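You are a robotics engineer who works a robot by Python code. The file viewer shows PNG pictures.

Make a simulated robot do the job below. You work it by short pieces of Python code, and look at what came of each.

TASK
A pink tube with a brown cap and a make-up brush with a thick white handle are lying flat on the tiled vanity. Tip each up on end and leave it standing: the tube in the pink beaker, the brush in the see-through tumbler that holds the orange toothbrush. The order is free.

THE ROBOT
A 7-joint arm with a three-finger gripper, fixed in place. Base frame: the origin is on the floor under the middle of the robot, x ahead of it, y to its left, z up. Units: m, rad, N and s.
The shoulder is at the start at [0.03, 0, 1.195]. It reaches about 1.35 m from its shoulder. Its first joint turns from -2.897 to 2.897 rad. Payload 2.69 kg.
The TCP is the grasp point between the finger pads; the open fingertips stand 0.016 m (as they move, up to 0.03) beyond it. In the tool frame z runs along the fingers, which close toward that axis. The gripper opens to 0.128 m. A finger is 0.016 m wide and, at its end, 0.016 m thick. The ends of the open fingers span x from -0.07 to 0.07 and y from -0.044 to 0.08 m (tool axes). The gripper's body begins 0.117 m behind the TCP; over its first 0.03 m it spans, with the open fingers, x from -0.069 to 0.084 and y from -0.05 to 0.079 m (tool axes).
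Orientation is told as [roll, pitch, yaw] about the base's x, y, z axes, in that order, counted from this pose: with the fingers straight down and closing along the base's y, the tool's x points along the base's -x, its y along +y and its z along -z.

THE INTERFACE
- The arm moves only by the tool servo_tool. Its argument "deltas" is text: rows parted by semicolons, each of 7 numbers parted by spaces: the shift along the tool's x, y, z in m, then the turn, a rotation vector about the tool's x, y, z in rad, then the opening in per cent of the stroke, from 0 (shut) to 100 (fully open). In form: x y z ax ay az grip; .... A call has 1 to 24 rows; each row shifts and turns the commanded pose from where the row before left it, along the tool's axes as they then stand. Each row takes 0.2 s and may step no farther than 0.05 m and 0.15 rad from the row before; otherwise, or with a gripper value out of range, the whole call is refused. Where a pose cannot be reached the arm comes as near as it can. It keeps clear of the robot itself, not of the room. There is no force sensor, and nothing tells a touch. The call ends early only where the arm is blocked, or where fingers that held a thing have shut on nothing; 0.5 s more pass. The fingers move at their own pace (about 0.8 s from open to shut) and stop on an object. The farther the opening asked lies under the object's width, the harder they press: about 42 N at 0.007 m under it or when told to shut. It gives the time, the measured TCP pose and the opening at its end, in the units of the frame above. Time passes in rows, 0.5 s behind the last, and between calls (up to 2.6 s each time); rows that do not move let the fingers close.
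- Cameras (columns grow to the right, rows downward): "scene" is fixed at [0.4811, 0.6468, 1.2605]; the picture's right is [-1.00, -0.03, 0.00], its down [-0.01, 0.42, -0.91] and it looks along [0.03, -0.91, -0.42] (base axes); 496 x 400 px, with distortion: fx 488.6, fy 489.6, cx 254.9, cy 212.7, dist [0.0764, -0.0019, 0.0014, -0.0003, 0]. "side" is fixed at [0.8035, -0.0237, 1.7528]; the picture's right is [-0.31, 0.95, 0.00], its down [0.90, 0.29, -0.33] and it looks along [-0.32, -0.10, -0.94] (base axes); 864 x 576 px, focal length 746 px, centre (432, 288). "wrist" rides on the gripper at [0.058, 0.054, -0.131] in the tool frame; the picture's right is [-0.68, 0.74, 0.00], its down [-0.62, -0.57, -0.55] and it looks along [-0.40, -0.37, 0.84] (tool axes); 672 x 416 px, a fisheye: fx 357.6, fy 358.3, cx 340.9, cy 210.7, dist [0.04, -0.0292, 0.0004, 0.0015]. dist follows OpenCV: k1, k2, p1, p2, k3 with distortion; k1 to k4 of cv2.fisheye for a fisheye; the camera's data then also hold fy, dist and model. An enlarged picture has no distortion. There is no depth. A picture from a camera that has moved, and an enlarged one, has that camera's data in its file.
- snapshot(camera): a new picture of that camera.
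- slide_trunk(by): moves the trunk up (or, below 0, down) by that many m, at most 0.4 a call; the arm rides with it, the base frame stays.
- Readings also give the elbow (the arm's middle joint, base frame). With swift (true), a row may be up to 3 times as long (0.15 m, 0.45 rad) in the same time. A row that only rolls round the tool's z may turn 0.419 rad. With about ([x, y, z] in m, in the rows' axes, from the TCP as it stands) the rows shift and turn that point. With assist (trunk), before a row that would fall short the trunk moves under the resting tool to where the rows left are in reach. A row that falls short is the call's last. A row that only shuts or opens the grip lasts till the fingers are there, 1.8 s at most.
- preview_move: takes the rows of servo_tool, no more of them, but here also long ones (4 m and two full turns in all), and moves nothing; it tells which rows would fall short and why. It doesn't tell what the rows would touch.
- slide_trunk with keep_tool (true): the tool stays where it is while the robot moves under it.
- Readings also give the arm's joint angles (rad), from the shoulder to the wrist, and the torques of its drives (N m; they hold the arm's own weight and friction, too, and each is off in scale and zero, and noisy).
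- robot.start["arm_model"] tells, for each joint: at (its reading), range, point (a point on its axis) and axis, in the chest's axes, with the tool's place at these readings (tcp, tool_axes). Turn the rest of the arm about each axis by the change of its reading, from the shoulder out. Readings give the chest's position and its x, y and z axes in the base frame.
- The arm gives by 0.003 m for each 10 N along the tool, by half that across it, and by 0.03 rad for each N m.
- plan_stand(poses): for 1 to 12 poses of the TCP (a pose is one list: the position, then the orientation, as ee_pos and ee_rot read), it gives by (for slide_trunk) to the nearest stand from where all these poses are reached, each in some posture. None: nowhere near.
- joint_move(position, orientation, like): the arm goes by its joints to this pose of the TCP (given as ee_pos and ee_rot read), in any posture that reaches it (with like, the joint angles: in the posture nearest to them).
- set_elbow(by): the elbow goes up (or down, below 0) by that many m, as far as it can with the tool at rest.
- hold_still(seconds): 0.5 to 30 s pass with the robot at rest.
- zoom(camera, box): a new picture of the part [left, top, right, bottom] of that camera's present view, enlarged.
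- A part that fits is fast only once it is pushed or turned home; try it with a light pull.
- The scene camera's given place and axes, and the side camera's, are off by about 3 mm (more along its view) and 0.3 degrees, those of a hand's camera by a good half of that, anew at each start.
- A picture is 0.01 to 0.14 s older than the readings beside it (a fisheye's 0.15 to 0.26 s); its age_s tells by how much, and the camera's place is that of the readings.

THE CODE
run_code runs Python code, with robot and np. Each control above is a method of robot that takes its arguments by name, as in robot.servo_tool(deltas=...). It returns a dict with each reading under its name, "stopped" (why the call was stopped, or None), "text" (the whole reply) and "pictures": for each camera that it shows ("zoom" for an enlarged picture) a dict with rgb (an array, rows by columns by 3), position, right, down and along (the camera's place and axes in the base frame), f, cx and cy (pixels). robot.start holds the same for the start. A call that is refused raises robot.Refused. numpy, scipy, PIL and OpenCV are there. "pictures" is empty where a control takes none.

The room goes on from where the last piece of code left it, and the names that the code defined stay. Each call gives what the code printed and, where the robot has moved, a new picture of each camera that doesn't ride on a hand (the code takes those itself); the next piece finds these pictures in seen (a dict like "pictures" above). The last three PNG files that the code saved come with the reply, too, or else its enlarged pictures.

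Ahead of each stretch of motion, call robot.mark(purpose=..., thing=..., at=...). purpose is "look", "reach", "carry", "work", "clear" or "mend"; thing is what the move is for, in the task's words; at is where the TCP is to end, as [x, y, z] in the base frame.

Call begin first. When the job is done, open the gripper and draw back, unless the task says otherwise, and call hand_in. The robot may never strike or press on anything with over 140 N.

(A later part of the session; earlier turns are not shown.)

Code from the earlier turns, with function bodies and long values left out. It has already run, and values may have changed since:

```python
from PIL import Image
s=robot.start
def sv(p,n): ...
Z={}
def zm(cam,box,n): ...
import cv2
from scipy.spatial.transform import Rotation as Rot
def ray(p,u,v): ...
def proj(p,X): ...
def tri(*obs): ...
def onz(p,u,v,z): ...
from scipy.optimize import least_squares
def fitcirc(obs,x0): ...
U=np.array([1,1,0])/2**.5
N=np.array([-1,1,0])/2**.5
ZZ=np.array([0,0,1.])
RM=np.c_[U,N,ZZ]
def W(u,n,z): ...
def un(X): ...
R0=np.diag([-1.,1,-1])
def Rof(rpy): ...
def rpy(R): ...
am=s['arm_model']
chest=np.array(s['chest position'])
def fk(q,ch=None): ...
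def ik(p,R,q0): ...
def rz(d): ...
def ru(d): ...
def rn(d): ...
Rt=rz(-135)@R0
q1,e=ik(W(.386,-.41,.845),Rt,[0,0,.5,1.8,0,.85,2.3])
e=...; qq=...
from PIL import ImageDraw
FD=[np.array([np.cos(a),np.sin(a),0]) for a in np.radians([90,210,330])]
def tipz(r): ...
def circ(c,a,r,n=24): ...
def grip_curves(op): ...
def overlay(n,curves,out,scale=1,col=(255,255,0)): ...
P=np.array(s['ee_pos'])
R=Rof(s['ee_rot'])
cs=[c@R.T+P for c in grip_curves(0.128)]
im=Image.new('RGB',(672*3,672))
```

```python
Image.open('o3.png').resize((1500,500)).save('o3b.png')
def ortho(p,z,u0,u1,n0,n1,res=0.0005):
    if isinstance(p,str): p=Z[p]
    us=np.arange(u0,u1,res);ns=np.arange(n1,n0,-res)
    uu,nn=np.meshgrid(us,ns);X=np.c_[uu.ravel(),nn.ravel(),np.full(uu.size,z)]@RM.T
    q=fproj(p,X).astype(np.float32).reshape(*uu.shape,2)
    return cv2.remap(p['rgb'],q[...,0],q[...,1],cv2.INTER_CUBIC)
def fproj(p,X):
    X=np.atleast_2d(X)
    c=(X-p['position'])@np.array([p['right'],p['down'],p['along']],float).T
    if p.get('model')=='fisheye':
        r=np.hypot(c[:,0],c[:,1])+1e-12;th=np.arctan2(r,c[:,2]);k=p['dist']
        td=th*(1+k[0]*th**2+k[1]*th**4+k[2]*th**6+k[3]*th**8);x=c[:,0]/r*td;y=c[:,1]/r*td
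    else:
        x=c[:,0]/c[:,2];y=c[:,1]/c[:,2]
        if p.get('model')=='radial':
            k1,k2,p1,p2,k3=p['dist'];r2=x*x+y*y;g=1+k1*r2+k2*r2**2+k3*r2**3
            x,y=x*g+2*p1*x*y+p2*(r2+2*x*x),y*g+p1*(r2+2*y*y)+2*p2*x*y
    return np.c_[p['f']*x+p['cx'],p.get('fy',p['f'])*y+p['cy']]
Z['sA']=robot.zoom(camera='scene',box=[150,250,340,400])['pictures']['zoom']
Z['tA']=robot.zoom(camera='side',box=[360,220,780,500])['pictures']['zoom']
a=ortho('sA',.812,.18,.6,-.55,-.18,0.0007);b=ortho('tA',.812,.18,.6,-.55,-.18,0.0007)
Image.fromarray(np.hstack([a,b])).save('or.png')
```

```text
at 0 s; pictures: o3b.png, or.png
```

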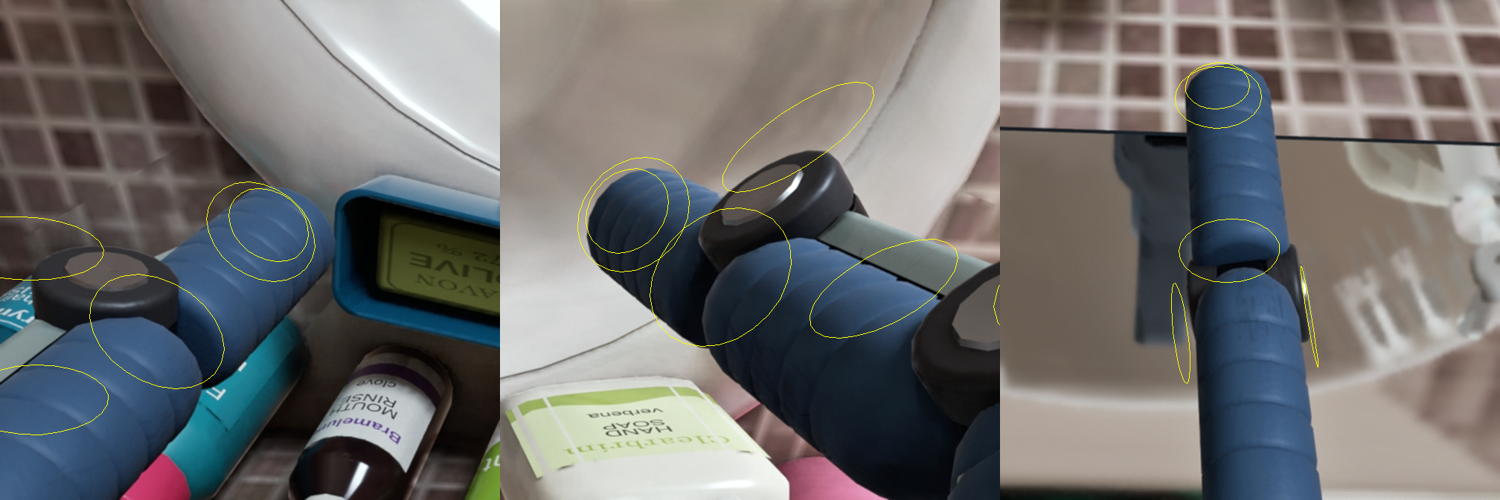

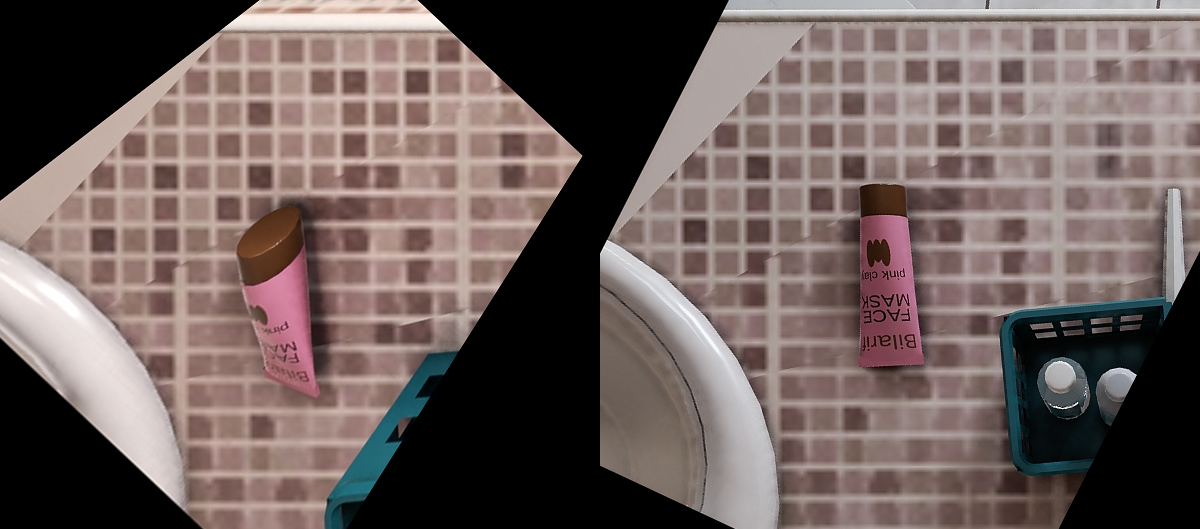

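```python
CAM={}  # picture name -> (camera, tool pose)
def camof(n):
    p=Z[n]
    if np.allclose(p['position'],Z['scene']['position']): return 'scene'
    if np.allclose(p['position'],Z['side']['position']): return 'side'
    return 'wrist'
def gray(im):
    g=cv2.cvtColor(im,cv2.COLOR_RGB2GRAY).astype(np.float32);g=np.log(g+10)
    return cv2.GaussianBlur(g,(0,0),1.5)-cv2.GaussianBlur(g,(0,0),25)
def match(n1,n2,z,box,res=0.0007,h=32,sr=14,step=32,thr=0.8,cor=None):
    p1=Z[n1] if cor is None else cor(n1);p2=Z[n2] if cor is None else cor(n2)
    A=ortho(p1,z,*box,res);B=ortho(p2,z,*box,res);a=gray(A);b=gray(B);out=[]
    for i in range(h+sr,a.shape[0]-h-sr,step):
        for j in range(h+sr,a.shape[1]-h-sr,step):
            if (A[i-h:i+h,j-h:j+h].sum(2)==0).any() or (B[i-h:i+h,j-h:j+h].sum(2)==0).any(): continue
            m=cv2.matchTemplate(b[i-h-sr:i+h+sr,j-h-sr:j+h+sr],a[i-h:i+h,j-h:j+h],cv2.TM_CCOEFF_NORMED)
            y,x=np.unravel_index(m.argmax(),m.shape)
            if m.max()<thr or y in(0,2*sr) or x in(0,2*sr): continue
            cx=m[y,x-1]-2*m[y,x]+m[y,x+1];cy=m[y-1,x]-2*m[y,x]+m[y+1,x]
            if cx>-0.004 or cy>-0.004: continue
            dx=x-sr+0.5*(m[y,x-1]-m[y,x+1])/cx;dy=y-sr+0.5*(m[y-1,x]-m[y+1,x])/cy
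            X1=W(box[0]+j*res,box[3]-i*res,z);X2=W(box[0]+(j+dx)*res,box[3]-(i+dy)*res,z)
            out.append(((n1,*fproj(p1,X1)[0]),(n2,*fproj(p2,X2)[0]),un(X1),dx*res,-dy*res,m.max()))
    return out
Z['sB']=robot.zoom(camera='scene',box=[90,190,230,300])['pictures']['zoom']
Z['tB']=robot.zoom(camera='side',box=[200,330,500,530])['pictures']['zoom']
Z['tC']=robot.zoom(camera='side',box=[520,350,850,576])['pictures']['zoom']
Z['sC']=robot.zoom(camera='scene',box=[100,290,290,400])['pictures']['zoom']
M=match('sA','tA',.808,(.18,.6,-.55,-.18))+match('sB','tB',.808,(.25,.5,-.75,-.45))+match('sC','tC',.808,(.4,.7,-.45,-.18))
print(len(M))
for m in M[::5]: print(m[2],np.round(m[3:],4))
COR={'scene':np.zeros(6),'side':np.zeros(6),'wrist':np.zeros(6)}
def cor(n,C=None):
    C=COR if C is None else C
    p=dict(Z[n]);x=C[camof(n)];B=np.array([p['right'],p['down'],p['along']],float).T
    p['position']=np.array(p['position'])+B@x[:3];B=B@Rot.from_rotvec(x[3:]).as_matrix()
    p['right'],p['down'],p['along']=B.T;return p
# fingertip points: centre of the circle 3 mm behind the tip
tips=[P+R@(d*0.072+ZZ*0.013) for d in FD]
KN=[]
for X in tips:
    KN.append(('fg',X,fproj(Z['fg'],X)[0]+np.array([-32.5,24])/2,0.001))
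for X,dd in zip(tips,[(11,10),(15,12),(14,12)]):
    KN.append(('h',X,fproj(Z['h'],X)[0]+np.array(dd)/1.3,0.001))
for X,n,dd in zip(tips,['wf2','wf3','wf1'],[(5,9),(10,1),(20,3)]):
    print(n,fproj(Z[n],X)[0]*500/672)
    KN.append((n,X,fproj(Z[n],X)[0]+np.array(dd)*672/500,0.0007))
PT=[[('b',174,496),('e',124,45)],[('a',541,340),('d',237,168)],[('a',323,224),('d',289,51)],[('a',359,331),('d',224,46)],[('soap',236,172),('mir',437,259),('wz',46,415)]]
def bundle():
    def unpack(x): return {'scene':x[:6],'side':x[6:12],'wrist':x[12:18]},x[18]
    def res(x):
        C,z=unpack(x);pc={};r=[]
        def g(n):
            if n not in pc: pc[n]=cor(n,C)
            return pc[n]
        sg=np.array([.003,.003,.005,.004,.004,.004]);r+=list(x[:6]/sg)+list(x[6:12]/sg)+list(x[12:18]/(sg*.55))
        for m in M: r+=list((onz(g(m[0][0]),*m[0][1:],z)-onz(g(m[1][0]),*m[1][1:],z))[:2]/0.0015)
        for n,X,uv,sg in KN: r+=list((fproj(g(n),X)[0]-uv)*np.linalg.norm(X-Z[n]['position'])/Z[n]['f']/sg)
        for ob in PT:
            rs=[ray(g(o[0]),*o[1:]) for o in ob];X=tri(*[(g(o[0]),*o[1:]) for o in ob])[0]
            for o,d in rs: r+=list(np.cross(X-o,d)/0.0015)
        return np.array(r)
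    o=least_squares(res,np.r_[COR['scene'],COR['side'],COR['wrist'],.81],loss='soft_l1',x_scale=0.003)
    C,z=unpack(o.x);COR.update(C);cov=np.linalg.inv(o.jac.T@o.jac)
    print(C,'z',z,'sd',np.sqrt(np.diag(cov)),'tile rms',np.median(np.abs(o.fun[18:18+2*len(M)]))*1.5,'rest',np.round(o.fun[18+2*len(M):],1));return z
ZT=bundle()
def T(*obs):
    X,e=tri(*[(cor(o[0]),*o[1:]) for o in obs]);return un(X),e
print('crimp1',T(('c',181,333),('f',178,121)))
print('crimp2',T(('c',268,476),('f',55,145)))
print('cap end',T(('c',615,182),('f',365,253)))
print('brush end',T(('a',721,257),('d',320,347)))
print('ferrule',T(('a',530,371),('d',238,264)))
```

```text
1
[ 0.2822 -0.5942  0.808 ] [-0.0015  0.0093  0.9252]
wf2 [133.2135 216.4845]
wf3 [218.3096  98.1513]
wf1 [261.2799 233.1828]
{'scene': array([ 0.0024, -0.001 , -0.0028,  0.0028,  0.0046, -0.0012]), 'side': array([-0.0016, -0.0013, -0.0003,  0.001 , -0.0032,  0.0029]), 'wrist': array([-0.0017, -0.0003, -0.0024,  0.0003, -0.0001, -0.0002])} z 0.8125320407552747 sd [0.0034 0.0028 0.0043 0.0027 0.0034 0.0035 0.0028 0.0024 0.0032 0.0028 0.0036 0.0037 0.0006 0.0006 0.0009 0.0021 0.0021 0.0021 0.0022] tile rms 0.3709427072842164 rest [-0.1 -0.1  0.4 -0.3 -0.1 -0.   0.7  0.1 -0.   0.  -0.3 -0.   0.2 -0.1 -0.4 -0.5 -0.4  0.5  0.4 -0.9  0.3 -0.2  0.2 -1.   0.1 -0.2 -0.  -0.1  0.1
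 -0.2 -0.1  0.2  0.   0.1 -0.1  0.2 -0.1  0.3  0.   0.1 -0.1  0.2  0.7 -0.1 -0.1 -0.5 -0.1  0.2 -0.4  0.3 -0.4]
crimp1 (array([ 0.3565, -0.4395,  0.8126]), [0.0013, 0.0013])
crimp2 (array([ 0.4052, -0.4401,  0.8249]), [0.0007, 0.0007])
cap end (array([ 0.3784, -0.3203,  0.8311]), [0.0008, 0.0008])
brush end (array([ 0.5784, -0.3194,  0.8213]), [0.0005, 0.0005])
ferrule (array([ 0.5803, -0.4062,  0.8255]), [0.0003, 0.0003])
at 0 s; pictures: 024_zoom.png, 025_zoom.png, 026_zoom.png
```

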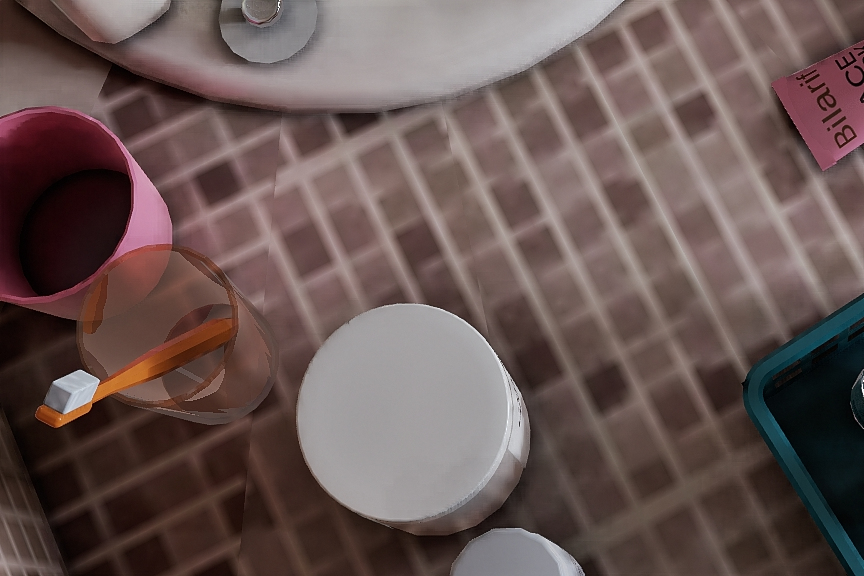

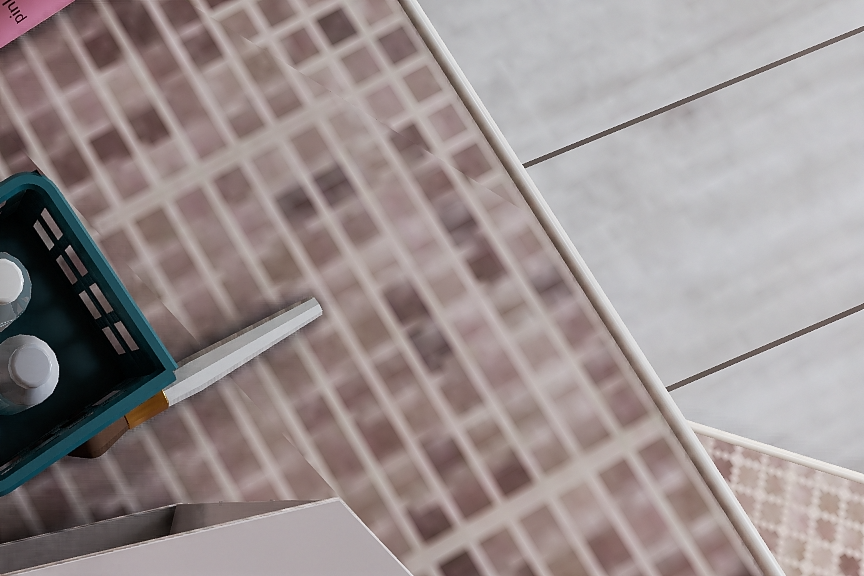

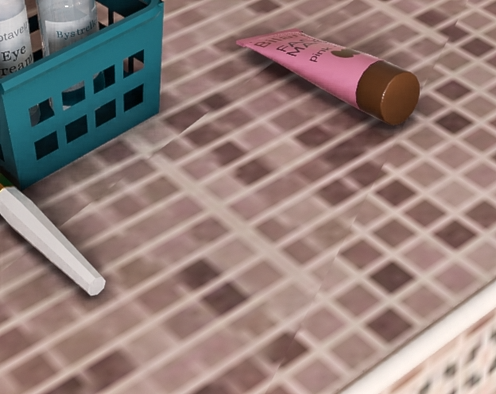

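```python
M=match('sA','tA',ZT,(.18,.6,-.55,-.18),cor=cor)+match('sB','tB',ZT,(.25,.5,-.75,-.45),cor=cor)+match('sC','tC',ZT,(.4,.7,-.45,-.18),cor=cor)
print(len(M))
for m in M[::12]: print(m[2],np.round(m[3:],4))
M2=match('wz','tB',ZT,(.22,.5,-.7,-.4),cor=cor,thr=.7);print(len(M2));M+=M2
ZT=bundle()
print('crimp1',T(('c',181,333),('f',178,121)))
print('crimp2',T(('c',268,476),('f',55,145)))
print('cap end',T(('c',615,182),('f',365,253)))
print('brush end',T(('a',721,257),('d',320,347)))
print('ferrule',T(('a',530,371),('d',238,264)))
def fitcirc(obs,x0):
    pcs={n:cor(n) for n,_ in obs}
    def res(x):
        r=[]
        t=np.linspace(0,2*np.pi,2000)
        P=np.c_[x[0]+x[3]*np.cos(t),x[1]+x[3]*np.sin(t),np.full_like(t,x[2])]@RM.T
        for n,pts in obs:
            q=fproj(pcs[n],P); dist=np.linalg.norm(W(*x[:3])-Z[n]['position'])
            for pt in pts: r.append(cv2.pointPolygonTest(q.astype(np.float32),tuple(map(float,pt)),True)*dist/Z[n]['f'])
        return np.array(r)*1000
    o=least_squares(res,x0,diff_step=1e-3,x_scale=0.01,loss='soft_l1');return o.x,np.round(o.fun,1)
OBk=[('b',[(178,215),(200,135),(250,84),(320,65),(385,80),(430,130),(438,190),(410,265),(350,315),(290,329),(225,304)]),('e2',[(389,167),(350,145),(310,142),(270,148),(300,197),(350,190),(226,175)]),('wz',[(110,440),(150,470),(130,397),(180,368)])]
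OTu=[('b',[(362,370),(380,305),(425,262),(480,249),(540,270),(575,325),(573,385),(545,440),(480,468),(410,452)]),('e2',[(134,178),(160,157),(215,148),(255,154),(271,170),(240,187),(190,195)])]
OCo=[('tB',[(297,415),(400,303),(511,415),(405,522),(330,335),(480,488)]),('e2',[(34,258),(130,213),(233,243),(140,290),(70,225),(200,275)]),('wz',[(472,335),(520,371),(658,255),(615,222),(530,255),(610,335)])]
print('beaker',fitcirc(OBk,[.29,-.736,.9,.04]));print('tumbler',fitcirc(OTu,[.36,-.706,.92,.03]));print('cotton',fitcirc(OCo,[.435,-.64,.92,.04]))
print('soap',T(('soap',236,172),('mir',437,259),('wz',46,415)),'nozzle',T(('soap',373,87),('mir',465,265),('wz',64,341)))
print('toothbrush',T(('b',318,478),('e',126,73)))
print('basket',T(('a',541,340),('d',237,168)),T(('a',368,88),('d',380,93)),T(('a',303,497),('d',146,103)))
print('shelf',T(('sh2',694,474),('mir',67,293)),T(('a',543,505),('d',146,277)),T(('sh2',98,571),('mir',44,237)))
print('mirror',T(('b',174,496),('e',124,45)))
```

```text
152
[ 0.3914 -0.2122  0.8125] [-0.0016  0.0023  0.8611]
[ 0.4586 -0.257   0.8125] [-0.0016  0.0015  0.9808]
[ 0.5034 -0.2794  0.8125] [-0.0014  0.0013  0.8819]
[ 0.2346 -0.3242  0.8125] [-0.0009  0.0016  0.9475]
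[ 0.2794 -0.3466  0.8125] [-0.0013  0.0017  0.9948]
[ 0.481  -0.369   0.8125] [-0.0018  0.0014  0.9473]
[ 0.2794 -0.4362  0.8125] [-0.0012  0.002   0.9755]
[ 0.369  -0.481   0.8125] [-0.0012  0.0018  0.9906]
[ 0.327  -0.527   0.8125] [-0.001   0.0017  0.9799]
[ 0.3046 -0.5942  0.8125] [-0.0006  0.0016  0.9801]
[ 0.2822 -0.6614  0.8125] [-0.001   0.0027  0.9712]
[ 0.4994 -0.3018  0.8125] [-0.0014  0.0013  0.9879]
[ 0.5218 -0.3466  0.8125] [-0.0017  0.0013  0.977 ]
11
{'scene': array([ 0.0011, -0.0029, -0.0023,  0.0015,  0.0059, -0.0006]), 'side': array([-0.0005, -0.0025, -0.0008, -0.0017, -0.0049,  0.0048]), 'wrist': array([-0.0017, -0.0003, -0.0023,  0.0009, -0.0006, -0.0015])} z 0.8136778352227353 sd [0.0022 0.0018 0.0036 0.0013 0.002  0.0013 0.0023 0.0025 0.0027 0.0027 0.0026 0.002  0.0006 0.0006 0.0008 0.0022 0.0019 0.0019 0.0013] tile rms 0.15179798870292027 rest [-0.1  0.4  0.2 -0.1 -0.2  0.2  0.6 -0.4  0.1 -0.2 -0.5 -0.6  0.5  0.  -0.3 -0.3 -0.2  0.5  0.5 -1.3  0.4 -0.3  0.3 -1.4  0.3 -0.6 -0.1 -0.2  0.3
 -0.6  0.1 -0.2 -0.  -0.1  0.1 -0.2  0.1 -0.2 -0.  -0.   0.1 -0.2  0.7 -0.5  0.  -0.8 -0.1 -0.  -0.3  0.6 -0.3]
crimp1 (array([ 0.357 , -0.4405,  0.813 ]), [0.0021, 0.0021])
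crimp2 (array([ 0.4057, -0.4412,  0.8255]), [0.0001, 0.0001])
cap end (array([ 0.3791, -0.3215,  0.8317]), [0.0001, 0.0001])
brush end (array([ 0.5789, -0.321 ,  0.822 ]), [0.0004, 0.0004])
ferrule (array([ 0.5808, -0.4077,  0.8262]), [0.0011, 0.0011])
beaker (array([ 0.2862, -0.7389,  0.9042,  0.0394]), array([ 0.4,  0.5, -0.3, -0.1, -0.7, -0.5,  0.6,  0.7,  0. , -0.9,  0.2, -0.8,  0.7, -0. ,  0.2, -0.2, -0.2, -0.1, -0.3, -0.4,  1.5,  0.7]))
tumbler (array([ 0.3588, -0.7104,  0.9288,  0.0309]), array([-0.1, -0.1, -0.2,  0.1,  0.3,  0.4,  0.1, -1.8, -0.5,  0.4,  0.8,  0.1, -0.2,  0.2, -0.7,  0.3,  0.1]))
cotton (array([ 0.4305, -0.6402,  0.9312,  0.0403]), array([ 0.1,  0.4,  0.4,  0.2, -0.1, -0.1,  0.3, -1.1,  0.2, -1.6, -1.7, -1.4,  1.7, -0.7,  2.6, -2. , -0.4, -1.4]))
soap (array([ 0.1623, -0.6876,  0.9817]), [0.0013, 0.0012, 0.0011]) nozzle (array([ 0.1576, -0.6476,  0.9828]), [0.0011, 0.0009, 0.0007])
toothbrush (array([ 0.3846, -0.7481,  0.9928]), [0.0004, 0.0004])
basket (array([ 0.5715, -0.4104,  0.887 ]), [0.0011, 0.0011]) (array([ 0.4678, -0.4211,  0.8882]), [0.0004, 0.0004]) (array([ 0.5792, -0.5102,  0.8882]), [0.0008, 0.0008])
shelf (array([ 0.6246, -0.4268,  1.1031]), [0.0, 0.0]) (array([ 0.6245, -0.4287,  0.8295]), [0.0001, 0.0001]) (array([ 0.5817, -0.5702,  1.1006]), [0.0047, 0.0047])
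mirror (array([ 0.3711, -0.7802,  0.9999]), [0.0021, 0.0021])
at 0 s; pictures: none, as the robot has not moved
```

```python
from scipy.spatial.transform import Slerp
ST={'r':s}
def pose():
    r=ST['r'];return np.array(r['ee_pos']),Rof(r['ee_rot'])
def rows_from(poses,start=None):
    p,R=pose() if start is None else start;out=[]
    for p2,R2,g in poses:
        d=R.T@(p2-p);a=Rot.from_matrix(R.T@R2).as_rotvec()
        assert np.linalg.norm(d)<=0.05 and np.linalg.norm(a)<=0.15,(np.linalg.norm(d),np.linalg.norm(a))
        out.append(' '.join('%.5f'%v for v in (*d,*a))+' %.2f'%(np.clip(g/0.128*100,0,100)));p,R=p2,R2
    return '; '.join(out)
def ease(n,k=3):
    w=np.ones(n)
    for i in range(min(k,n//2)): w[i]=w[-1-i]=(i+1)/(k+1)
    return np.cumsum(w)/w.sum()
def line(p1,R1,g1,n,g0=None,start=None,k=2):
    p0,Ra=pose() if start is None else start;g0=g1 if g0 is None else g0
    sl=Slerp([0,1],Rot.from_matrix([Ra,R1]))
    return [(p0+(p1-p0)*f,sl(min(f,1)).as_matrix(),g0+(g1-g0)*f) for f in ease(n,k)]
def go(poses):
    r=robot.servo_tool(deltas=rows_from(poses));ST['r']=r
    print(r['text']);print('un',un(r['ee_pos']),'err',un(np.array(r['ee_pos'])-poses[-1][0]),Rot.from_matrix(Rof(r['ee_rot'])@poses[-1][1].T).as_rotvec());return r
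def snap(cam,n,save=True):
    r=robot.snapshot(camera=cam);Z[n]=r['pictures'][cam]
    if save: sv(Z[n],n+'.png')
def zq(cam,box,n,save=True):
    Z[n]=robot.zoom(camera=cam,box=[int(b) for b in box])['pictures']['zoom']
    if save: sv(Z[n],n+'.png')
Rt=rz(-134)@R0
ps=line(W(.381,-.412,.91),Rt,0.085,20,g0=0.128)
print(robot.preview_move(deltas=rows_from(ps))['text'])
robot.mark(purpose='reach',thing='pink tube with a brown cap',at=W(.381,-.412,.846).tolist())
r=go(ps);print(r['pictures'].keys())
snap('wrist','w1')
q=fproj(Z['w1'],W(.38,-.385,.828))[0];zq('wrist',[q[0]-110,q[1]-110,q[0]+110,q[1]+110],'w1z')
zq('scene',[150,200,290,330],'s1z')
```

```text
every row is in reach
time: 4.5
ee_pos: [0.561, -0.0202, 0.9088]
ee_rot: [-0.001, -0.001, -2.342]
opening: 0.0847
joint angles: [0.038, 0.12, 0.695, 1.864, 0.003, 0.463, 2.299]
joint torques: [-0.5, -29.47, -18.9, -11.17, -0.29, 0.2, -0.12]
elbow: [0.2938, -0.0085, 1.6265]
joints allow a turn about the tool's z of: [0.698, -5.236]
trunk travel left (down, up): [-0.142, 0.208]
chest position: [-0.0012, -0.0001, 1.1942]
chest axes: [[1.0, 0.0003, -0.0002], [-0.0003, 1.0, 0.0], [0.0002, 0.0, 1.0]]
un [ 0.3824 -0.411   0.9088] err [ 0.0014  0.001  -0.0012] [-0.      0.0014 -0.0033]
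dict_keys([])
at 4 s; pictures: scene, side, w1.png, w1z.png, s1z.png
```

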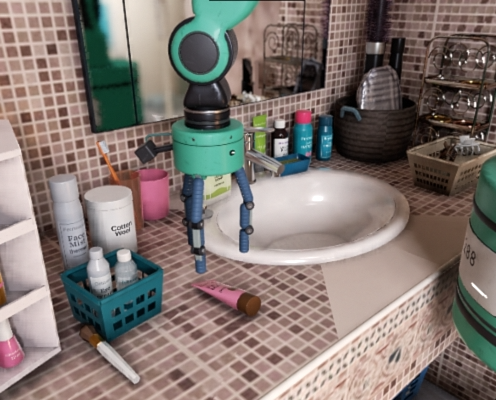

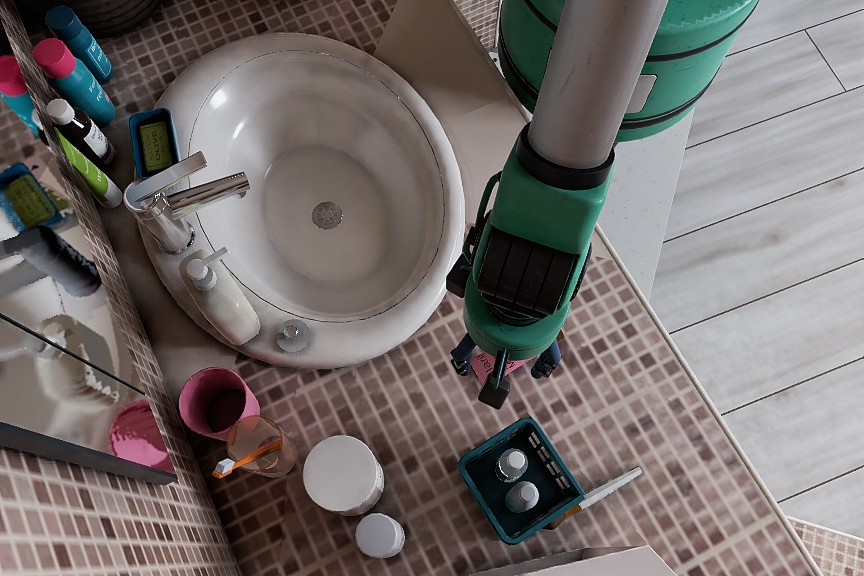

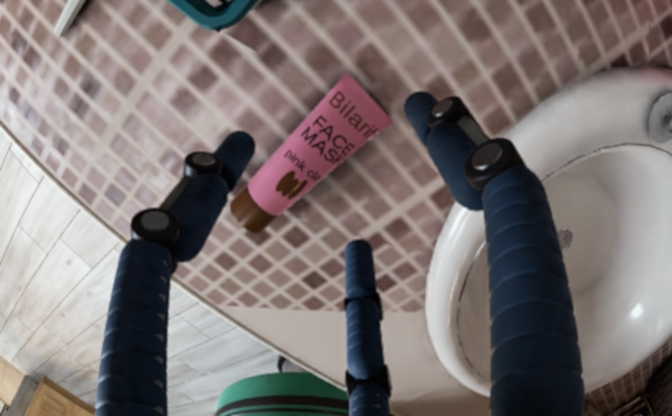

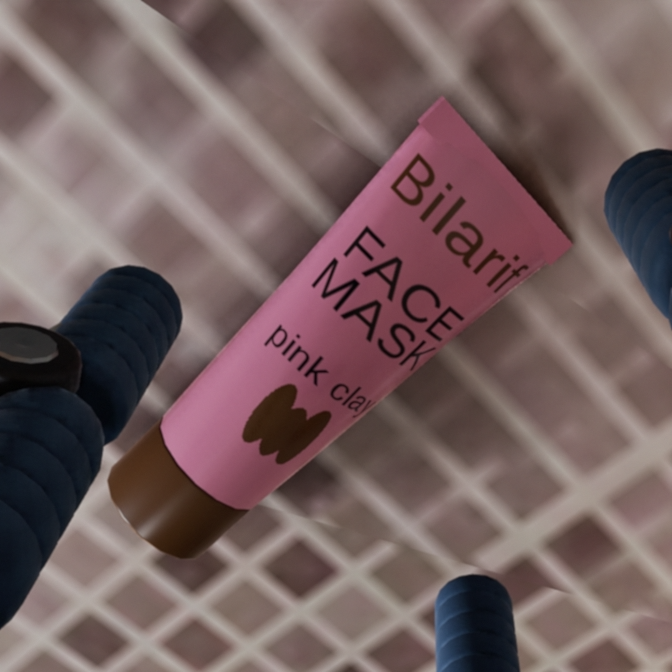

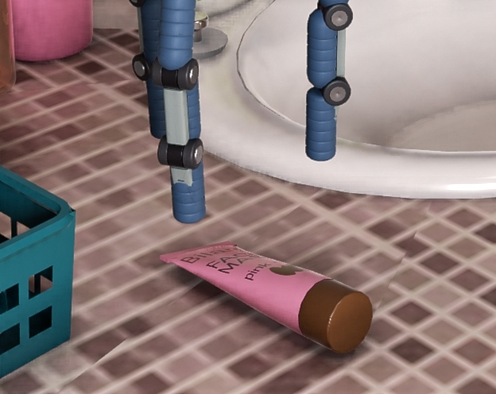

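```python
M3=match('w1','tA',ZT,(.18,.6,-.55,-.18),cor=cor,thr=.85);print(len(M3),np.median([m[3:] for m in M3],axis=0));M+=M3
PT.append([('c',268,476),('f',55,145),('w1z',442,95)])
ZT=bundle()
print('crimp1',T(('c',181,333),('w1z',574,243)),T(('f',172,120),('w1z',574,243)))
print('crimp2',T(('c',268,476),('f',55,145),('w1z',442,95)))
print('cap end',T(('c',615,182),('f',365,253)))
print('B',T(('c',308,418),('w1z',412,180)),'F',T(('c',347,378),('w1z',360,243)),'logo',T(('c',462,246),('w1z',287,423),('f',262,166)))
def grip_curves(op):
    r=op/2+0.008;tz=tipz(r);C=[]
    for d in FD:
        t=np.cross(ZZ,d)
        C.append(circ(d*r+ZZ*tz,ZZ,0.005));C.append(circ(d*r+ZZ*(tz-0.003),ZZ,0.0078));C.append(circ(d*r+ZZ*(tz-0.034),ZZ,0.0078))
        for b in (0.039,0.081):
            for sg in(-1,1): C.append(circ(d*(r+0.008)+ZZ*(tz-b)+sg*t*0.009,t,0.007))
    C.append(circ(ZZ*-0.117,ZZ,0.05));C.append(circ(ZZ*-0.165,ZZ,0.05))
    return C
P,R=pose();cs=[c@R.T+P for c in grip_curves(0.0847)]
zq('scene',[110,0,300,200],'s1g',False)
zq('side',[420,150,640,420],'t1g',False)
overlay(cor('s1z'),cs,'o1.png',2);overlay(cor('s1g'),cs,'o2.png',2);overlay(cor('t1g'),cs,'o3.png',1.3)
```

```text
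50 [-0.0071 -0.004   0.9425]
{'scene': array([ 0.0015,  0.0006, -0.0171,  0.0012,  0.0048, -0.0005]), 'side': array([-0.0006, -0.0009, -0.0109, -0.0029, -0.0002,  0.0035]), 'wrist': array([-0.0022, -0.0002, -0.0022,  0.002 ,  0.0051, -0.0033])} z 0.8106248754216642 sd [0.0016 0.0013 0.002  0.0012 0.0017 0.0011 0.0021 0.0023 0.0014 0.0023 0.0021 0.0015 0.0007 0.0006 0.0007 0.0022 0.0017 0.0019 0.0009] tile rms 0.1780396033204401 rest [-0.8  0.5  0.7  0.3 -1.6  0.6 -0.7 -0.7  0.1 -1.1 -1.1 -0.2 -0.   0.5 -1.4 -0.1 -1.   0.3  0.5 -1.1  0.4 -0.2  0.3 -1.2  0.3 -0.6 -0.1 -0.2  0.3
 -0.6  0.1 -0.2 -0.  -0.1  0.1 -0.2  0.1 -0.1 -0.  -0.   0.1 -0.1  0.7 -0.6  0.  -0.9 -0.1  0.  -0.3  0.7 -0.3  0.3 -0.  -0.1 -0.   0.  -0.1 -0.3
 -0.1  0.1]
crimp1 (array([ 0.3659, -0.44  ,  0.8199]), [0.0001, 0.0001]) (array([ 0.3617, -0.4387,  0.8099]), [0.0007, 0.0007])
crimp2 (array([ 0.411 , -0.4382,  0.8222]), [0.0004, 0.0001, 0.0004])
cap end (array([ 0.3842, -0.3165,  0.8288]), [0.0001, 0.0001])
B (array([ 0.4029, -0.4224,  0.8268]), [0.0006, 0.0006]) F (array([ 0.4015, -0.4089,  0.8388]), [0.0013, 0.0013]) logo (array([ 0.3825, -0.3648,  0.8368]), [0.0004, 0.0007, 0.0008])
at 4 s; pictures: o1.png, o2.png, o3.png
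```

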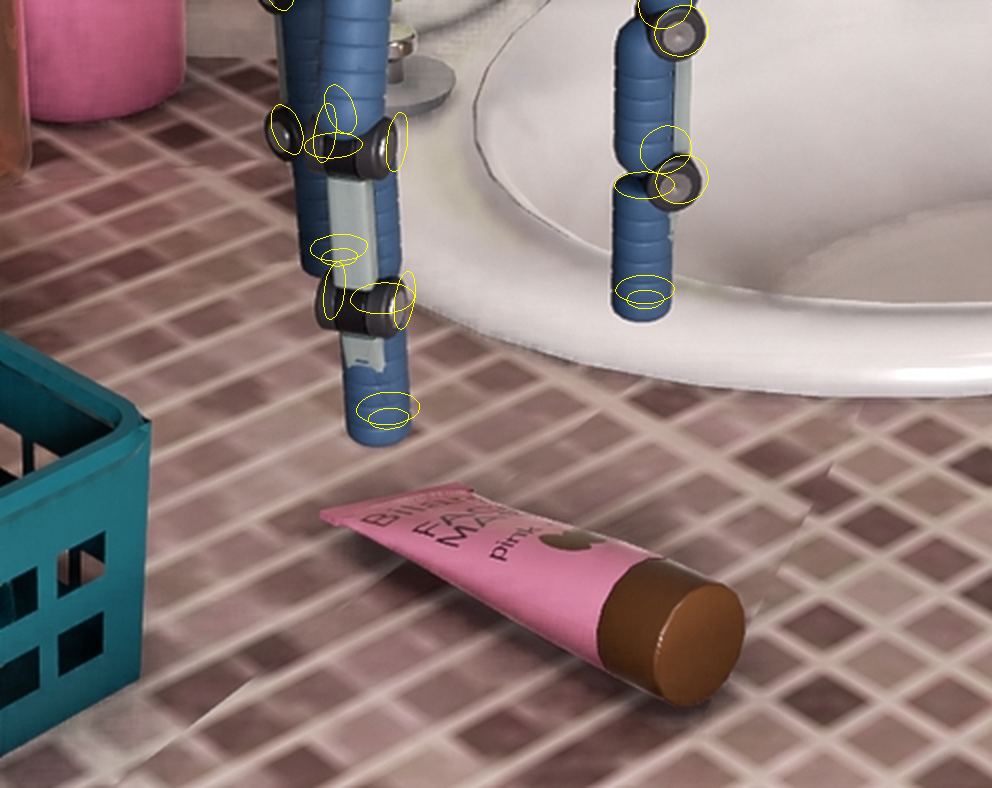

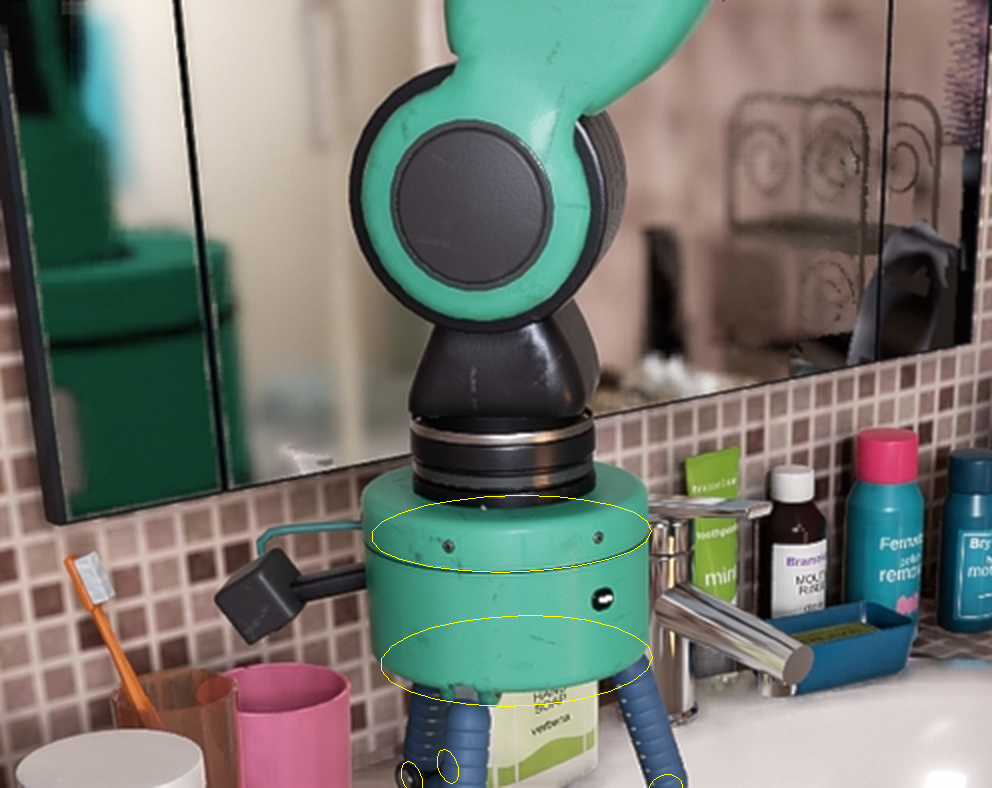

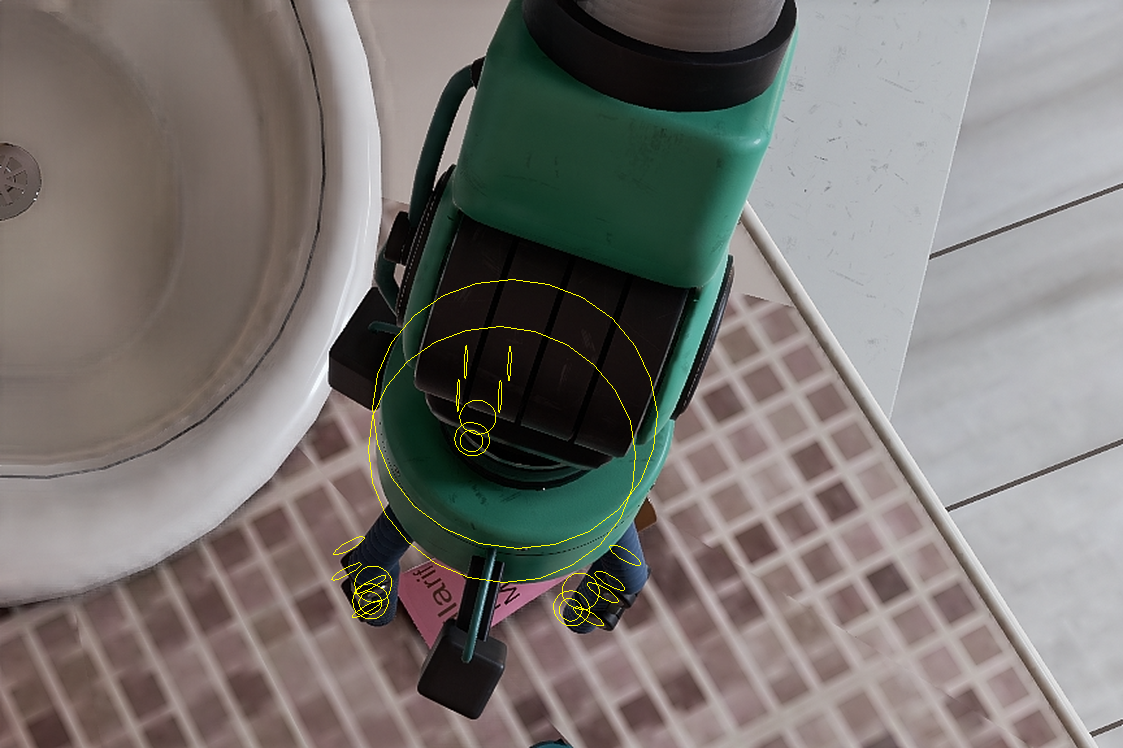

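```python
def tipviews(op,tag,cams=('scene','side','wrist'),fingers=(0,1,2),show=True):
    P,R=pose();r=op/2+.008;cs=[c@R.T+P for c in grip_curves(op)]
    snap('wrist','w'+tag,False)
    for cam in cams:
        base={'scene':'scene','side':'side','wrist':'w'+tag}[cam]
        im=Image.new('RGB',(1500,500))
        for i in fingers:
            X=P+R@(FD[i]*r+ZZ*(tipz(r)-.003));q=fproj(cor(base),X)[0];h={'scene':33,'side':48,'wrist':50}[cam]
            H,Wd=Z[base]['rgb'].shape[:2];q=np.clip(q,[h,h],[Wd-h,H-h])
            n='%s_%s_%d'%(cam,tag,i);zq(cam,[q[0]-h,q[1]-h,q[0]+h,q[1]+h],n,False)
            p=Z[n];q=fproj(cor(n),X)[0];depth=(X-p['position'])@p['along'];sc=10000*depth/p['f']
            A=np.array([[sc,0,250-sc*q[0]],[0,sc,250-sc*q[1]]])
            p=dict(p);p['rgb']=cv2.warpAffine(p['rgb'],A,(500,500),flags=cv2.INTER_CUBIC);p['f']*=sc;p['cx']=sc*p['cx']+A[0,2];p['cy']=sc*p['cy']+A[1,2]
            p['rgb']=(255*(p['rgb']/255.)**0.7).astype(np.uint8);Z[n]=p
            im.paste(overlay(cor(n),cs,None),(500*i,0))
        im.save('tv_%s.png'%cam)
tipviews(0.0847,'p1')
```

```text
at 4 s; pictures: tv_scene.png, tv_side.png, tv_wrist.png
```

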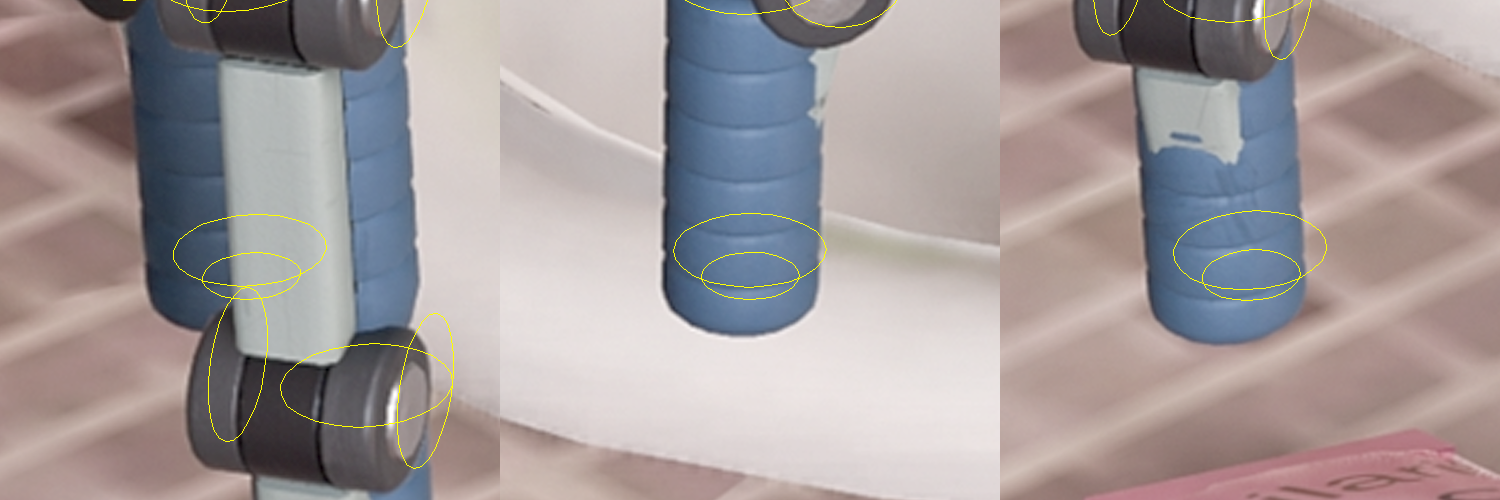

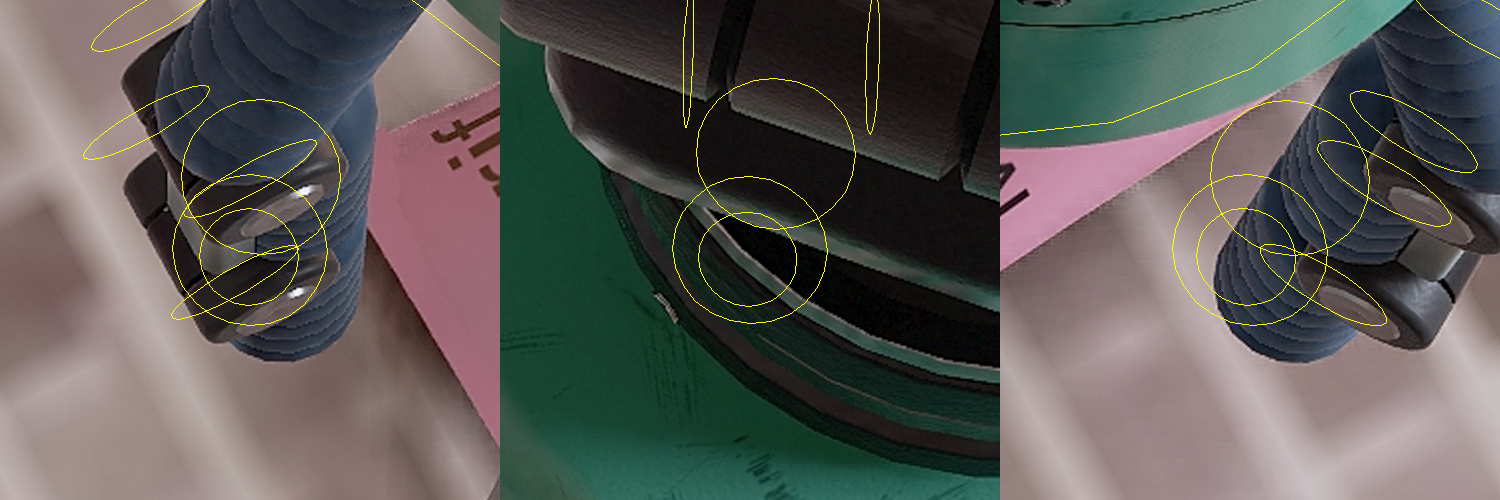

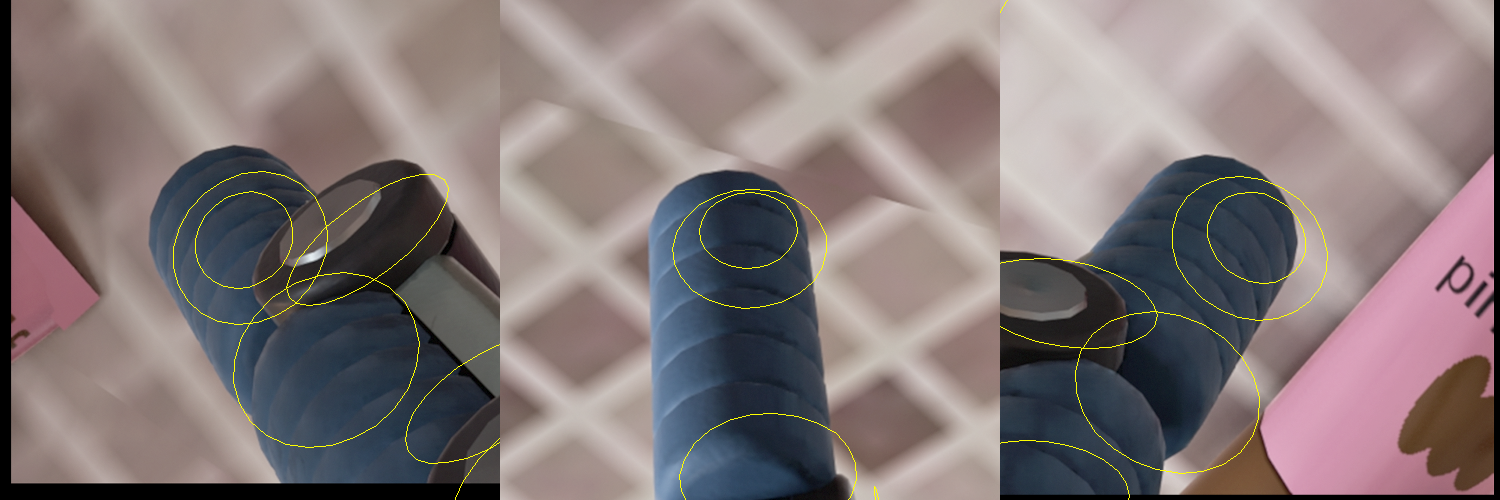

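```python
r=robot.snapshot(camera='wrist');print(r['text'])
for n,rr in(('w0',s),('w1',ST['r']),('wp1',ST['r']),('wf1',s),('wz',s)):
    P=np.array(rr['ee_pos']);R=Rof(rr['ee_rot']);p=Z[n]
    print(n,p['position'],R.T@(p['position']-P),R.T@p['right'],R.T@p['along'])
```

```text
taken
w0 [ 0.3703 -0.3525  1.2452] [ 0.0567  0.0557 -0.1309] [-0.6762  0.7367 -0.    ] [-0.4044 -0.3713  0.8358]
w1 [ 0.6427 -0.0152  1.0401] [ 0.0604  0.055  -0.1314] [-0.6755  0.7373  0.0021] [-0.4034 -0.372   0.8361]
wp1 [ 0.6427 -0.0152  1.0401] [ 0.0604  0.055  -0.1314] [-0.6755  0.7373  0.0021] [-0.4034 -0.372   0.8361]
wf1 [ 0.3703 -0.3525  1.2452] [ 0.0567  0.0557 -0.1309] [-0.6762  0.7367 -0.    ] [-0.4044 -0.3713  0.8358]
wz [ 0.3703 -0.3525  1.2452] [ 0.0567  0.0557 -0.1309] [-0.6762  0.7367 -0.    ] [-0.4044 -0.3713  0.8358]
at 4 s; pictures: none, as the robot has not moved
```

```python
P,R=pose();r_=0.0847/2+.008
KN=[(n,X,uv,sg,None) for n,X,uv,sg in KN]
for n,i,dd in [('scene_p1_1',1,(-10,35)),('scene_p1_2',2,(-24,43)),('side_p1_0',0,(32,36)),('side_p1_2',2,(41,37)),('wrist_p1_0',0,(-22,-25)),('wrist_p1_1',1,(-21,-19)),('wrist_p1_2',2,(-31,-20))]:
    KN.append((n,P+R@(FD[i]*r_+ZZ*(tipz(r_)-.003)),np.array([250.,250])+dd,0.0006,R[:,2]))
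COR['wb']=np.zeros(3)
def cor(n,C=None):
    C=COR if C is None else C
    p=dict(Z[n]);c=camof(n);x=C[c];B=np.array([p['right'],p['down'],p['along']],float).T
    p['position']=np.array(p['position'])+B@x[:3]+(C['wb'] if c=='wrist' else 0);B=B@Rot.from_rotvec(x[3:]).as_matrix()
    p['right'],p['down'],p['along']=B.T;return p
def bundle():
    def unpack(x): return {'scene':x[:6],'side':x[6:12],'wrist':x[12:18],'wb':x[18:21]},x[21],x[22]
    def res(x):
        C,z,dt=unpack(x);pc={};r=[]
        def g(n):
            if n not in pc: pc[n]=cor(n,C)
            return pc[n]
        sg=np.array([.003,.003,.006,.004,.004,.004]);r+=list(x[:6]/sg)+list(x[6:12]/sg)+list(x[12:18]/(sg*.5))+list(x[18:21]/.002)+[dt/.001]
        for m in M: r+=list(np.tanh((onz(g(m[0][0]),*m[0][1:],z)-onz(g(m[1][0]),*m[1][1:],z))[:2]/0.003)*2)
        for n,X,uv,sg,ax in KN:
            if ax is not None: X=X+ax*dt
            r+=list((fproj(g(n),X)[0]-uv)*np.linalg.norm(X-Z[n]['position'])/Z[n]['f']/sg)
        for ob in PT:
            rs=[ray(g(o[0]),*o[1:]) for o in ob];X=tri(*[(g(o[0]),*o[1:]) for o in ob])[0]
            for o,d in rs: r+=list(np.cross(X-o,d)/0.0015)
        return np.array(r)
    o=least_squares(res,np.r_[COR['scene'],COR['side'],COR['wrist'],COR['wb'],ZT,0],x_scale=0.003)
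    C,z,dt=unpack(o.x);COR.update(C);cov=np.linalg.inv(o.jac.T@o.jac)
    print(C,'z',z,'dt',dt,'sd',np.sqrt(np.diag(cov)),'tile med',np.median(np.abs(o.fun[22:22+2*len(M)]))*1.5,'rest',np.round(o.fun[22+2*len(M):],1));return z
ZT=bundle()
def report():
    print('beaker',fitcirc(OBk,[.29,-.736,.9,.04]));print('tumbler',fitcirc(OTu,[.36,-.706,.92,.03]));print('cotton',fitcirc(OCo,[.435,-.64,.92,.04]))
    print('soap',T(('soap',236,172),('mir',437,259),('wz',46,415)),'nozzle',T(('soap',373,87),('mir',465,265),('wz',64,341)))
    print('toothbrush',T(('b',318,478),('e',126,73)))
    print('basket',T(('a',541,340),('d',237,168)),T(('a',368,88),('d',380,93)),T(('a',303,497),('d',146,103)))
    print('shelf',T(('sh2',694,474),('mir',67,293)),T(('a',543,505),('d',146,277)))
    print('mirror',T(('b',174,496),('e',124,45)))
    print('brush end',T(('a',721,257),('d',320,347)),'ferrule',T(('a',530,371),('d',238,264)))
report()
print('crimp1',T(('c',181,333),('w1z',574,243)),T(('f',178,121),('w1z',574,243)),T(('scene_p1_2',455,448),('w1z',574,243)),T(('scene_p1_2',418,431),('w1z',574,243)))
print('crimp2',T(('c',268,476),('f',55,145),('w1z',442,95)))
print('cap end',T(('c',615,182),('f',365,253)))
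print('logo',T(('c',462,246),('w1z',287,423),('f',262,166)))
```

```text
{'scene': array([ 0.0027, -0.0017, -0.007 ,  0.0017,  0.0045, -0.0006]), 'side': array([-0.0031, -0.0033, -0.0038, -0.0029,  0.    ,  0.0036]), 'wrist': array([-0.0001, -0.0002, -0.0017,  0.0006,  0.0038, -0.0032]), 'wb': array([-0.0019, -0.0015,  0.0004])} z 0.8133146459361509 dt 0.00020191590121773647 sd [0.0011 0.0011 0.0014 0.0011 0.0012 0.0009 0.0018 0.0018 0.0009 0.0019 0.0019 0.0009 0.0004 0.0009 0.0013 0.0014 0.001  0.001  0.0003 0.0003 0.0015
 0.0007 0.0006] tile med 0.1967026933546704 rest [-0.8  0.6  0.1  0.3 -1.   0.6  0.1 -0.3 -0.4 -0.4 -1.1 -0.6  0.7  0.4 -0.7 -0.2 -0.3  0.3 -0.1  0.1  0.8 -0.7 -0.9 -0.9 -1.3 -1.  -1.4  0.  -1.8
 -0.3 -0.8 -0.6  0.5 -1.1  0.4 -0.2  0.3 -1.2  0.3 -0.7 -0.2 -0.2  0.4 -0.6  0.1 -0.2 -0.  -0.1  0.1 -0.2  0.1 -0.2 -0.  -0.   0.1 -0.2  0.8 -0.5
  0.  -0.8 -0.1 -0.  -0.3  0.6 -0.3  0.2 -0.1 -0.  -0.   0.  -0.1 -0.1 -0.   0. ]
beaker (array([ 0.2876, -0.7381,  0.9042,  0.0394]), array([ 0.5,  0.5, -0.3, -0.2, -0.8, -0.6,  0.7,  0.8,  0.1, -0.7,  0.3, -0.7,  0.8,  0. ,  0.2, -0.3, -0.3, -0.4, -0.2, -0.6,  1.7,  0.9]))
tumbler (array([ 0.3601, -0.7098,  0.9286,  0.031 ]), array([-0. , -0.1, -0.2,  0.1,  0.3,  0.4,  0.2, -1.7, -0.4,  0.5,  0.5,  0. , -0.2,  0.3, -0.5,  0.3,  0. ]))
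cotton (array([ 0.4321, -0.6393,  0.9314,  0.0404]), array([-0. ,  0.4,  0.6,  0.2, -0.2,  0.1,  0.2, -0.8,  0.3, -2.1, -1.4, -1.7,  2.2, -0.5,  1.6, -2.4, -0.5, -1.7]))
soap (array([ 0.1632, -0.6871,  0.9817]), [0.0014, 0.0012, 0.0011]) nozzle (array([ 0.1584, -0.647 ,  0.9828]), [0.0011, 0.0009, 0.0006])
toothbrush (array([ 0.386 , -0.7479,  0.9928]), [0.0007, 0.0007])
basket (array([ 0.5736, -0.4085,  0.8865]), [0.0011, 0.0011]) (array([ 0.4694, -0.4193,  0.8878]), [0.0005, 0.0005]) (array([ 0.5814, -0.5088,  0.8877]), [0.0008, 0.0008])
shelf (array([ 0.6264, -0.4257,  1.1032]), [0.0001, 0.0001]) (array([ 0.6269, -0.4267,  0.829 ]), [0.0001, 0.0001])
mirror (array([ 0.3724, -0.7801,  1.0001]), [0.0019, 0.0019])
brush end (array([ 0.5812, -0.3184,  0.8217]), [0.0005, 0.0005]) ferrule (array([ 0.5831, -0.4055,  0.8257]), [0.0013, 0.0013])
crimp1 (array([ 0.362 , -0.4408,  0.82  ]), [0.0, 0.0]) (array([ 0.3574, -0.4392,  0.8117]), [0.0016, 0.0016]) (array([ 0.3567, -0.439 ,  0.8094]), [0.0014, 0.0014]) (array([ 0.3595, -0.4401,  0.8133]), [0.0, 0.0])
crimp2 (array([ 0.4073, -0.4395,  0.8249]), [0.0003, 0.0001, 0.0002])
cap end (array([ 0.3806, -0.319 ,  0.8313]), [0.0001, 0.0001])
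logo (array([ 0.3791, -0.3667,  0.8393]), [0.0004, 0.0005, 0.0007])
at 4 s; pictures: none, as the robot has not moved
```

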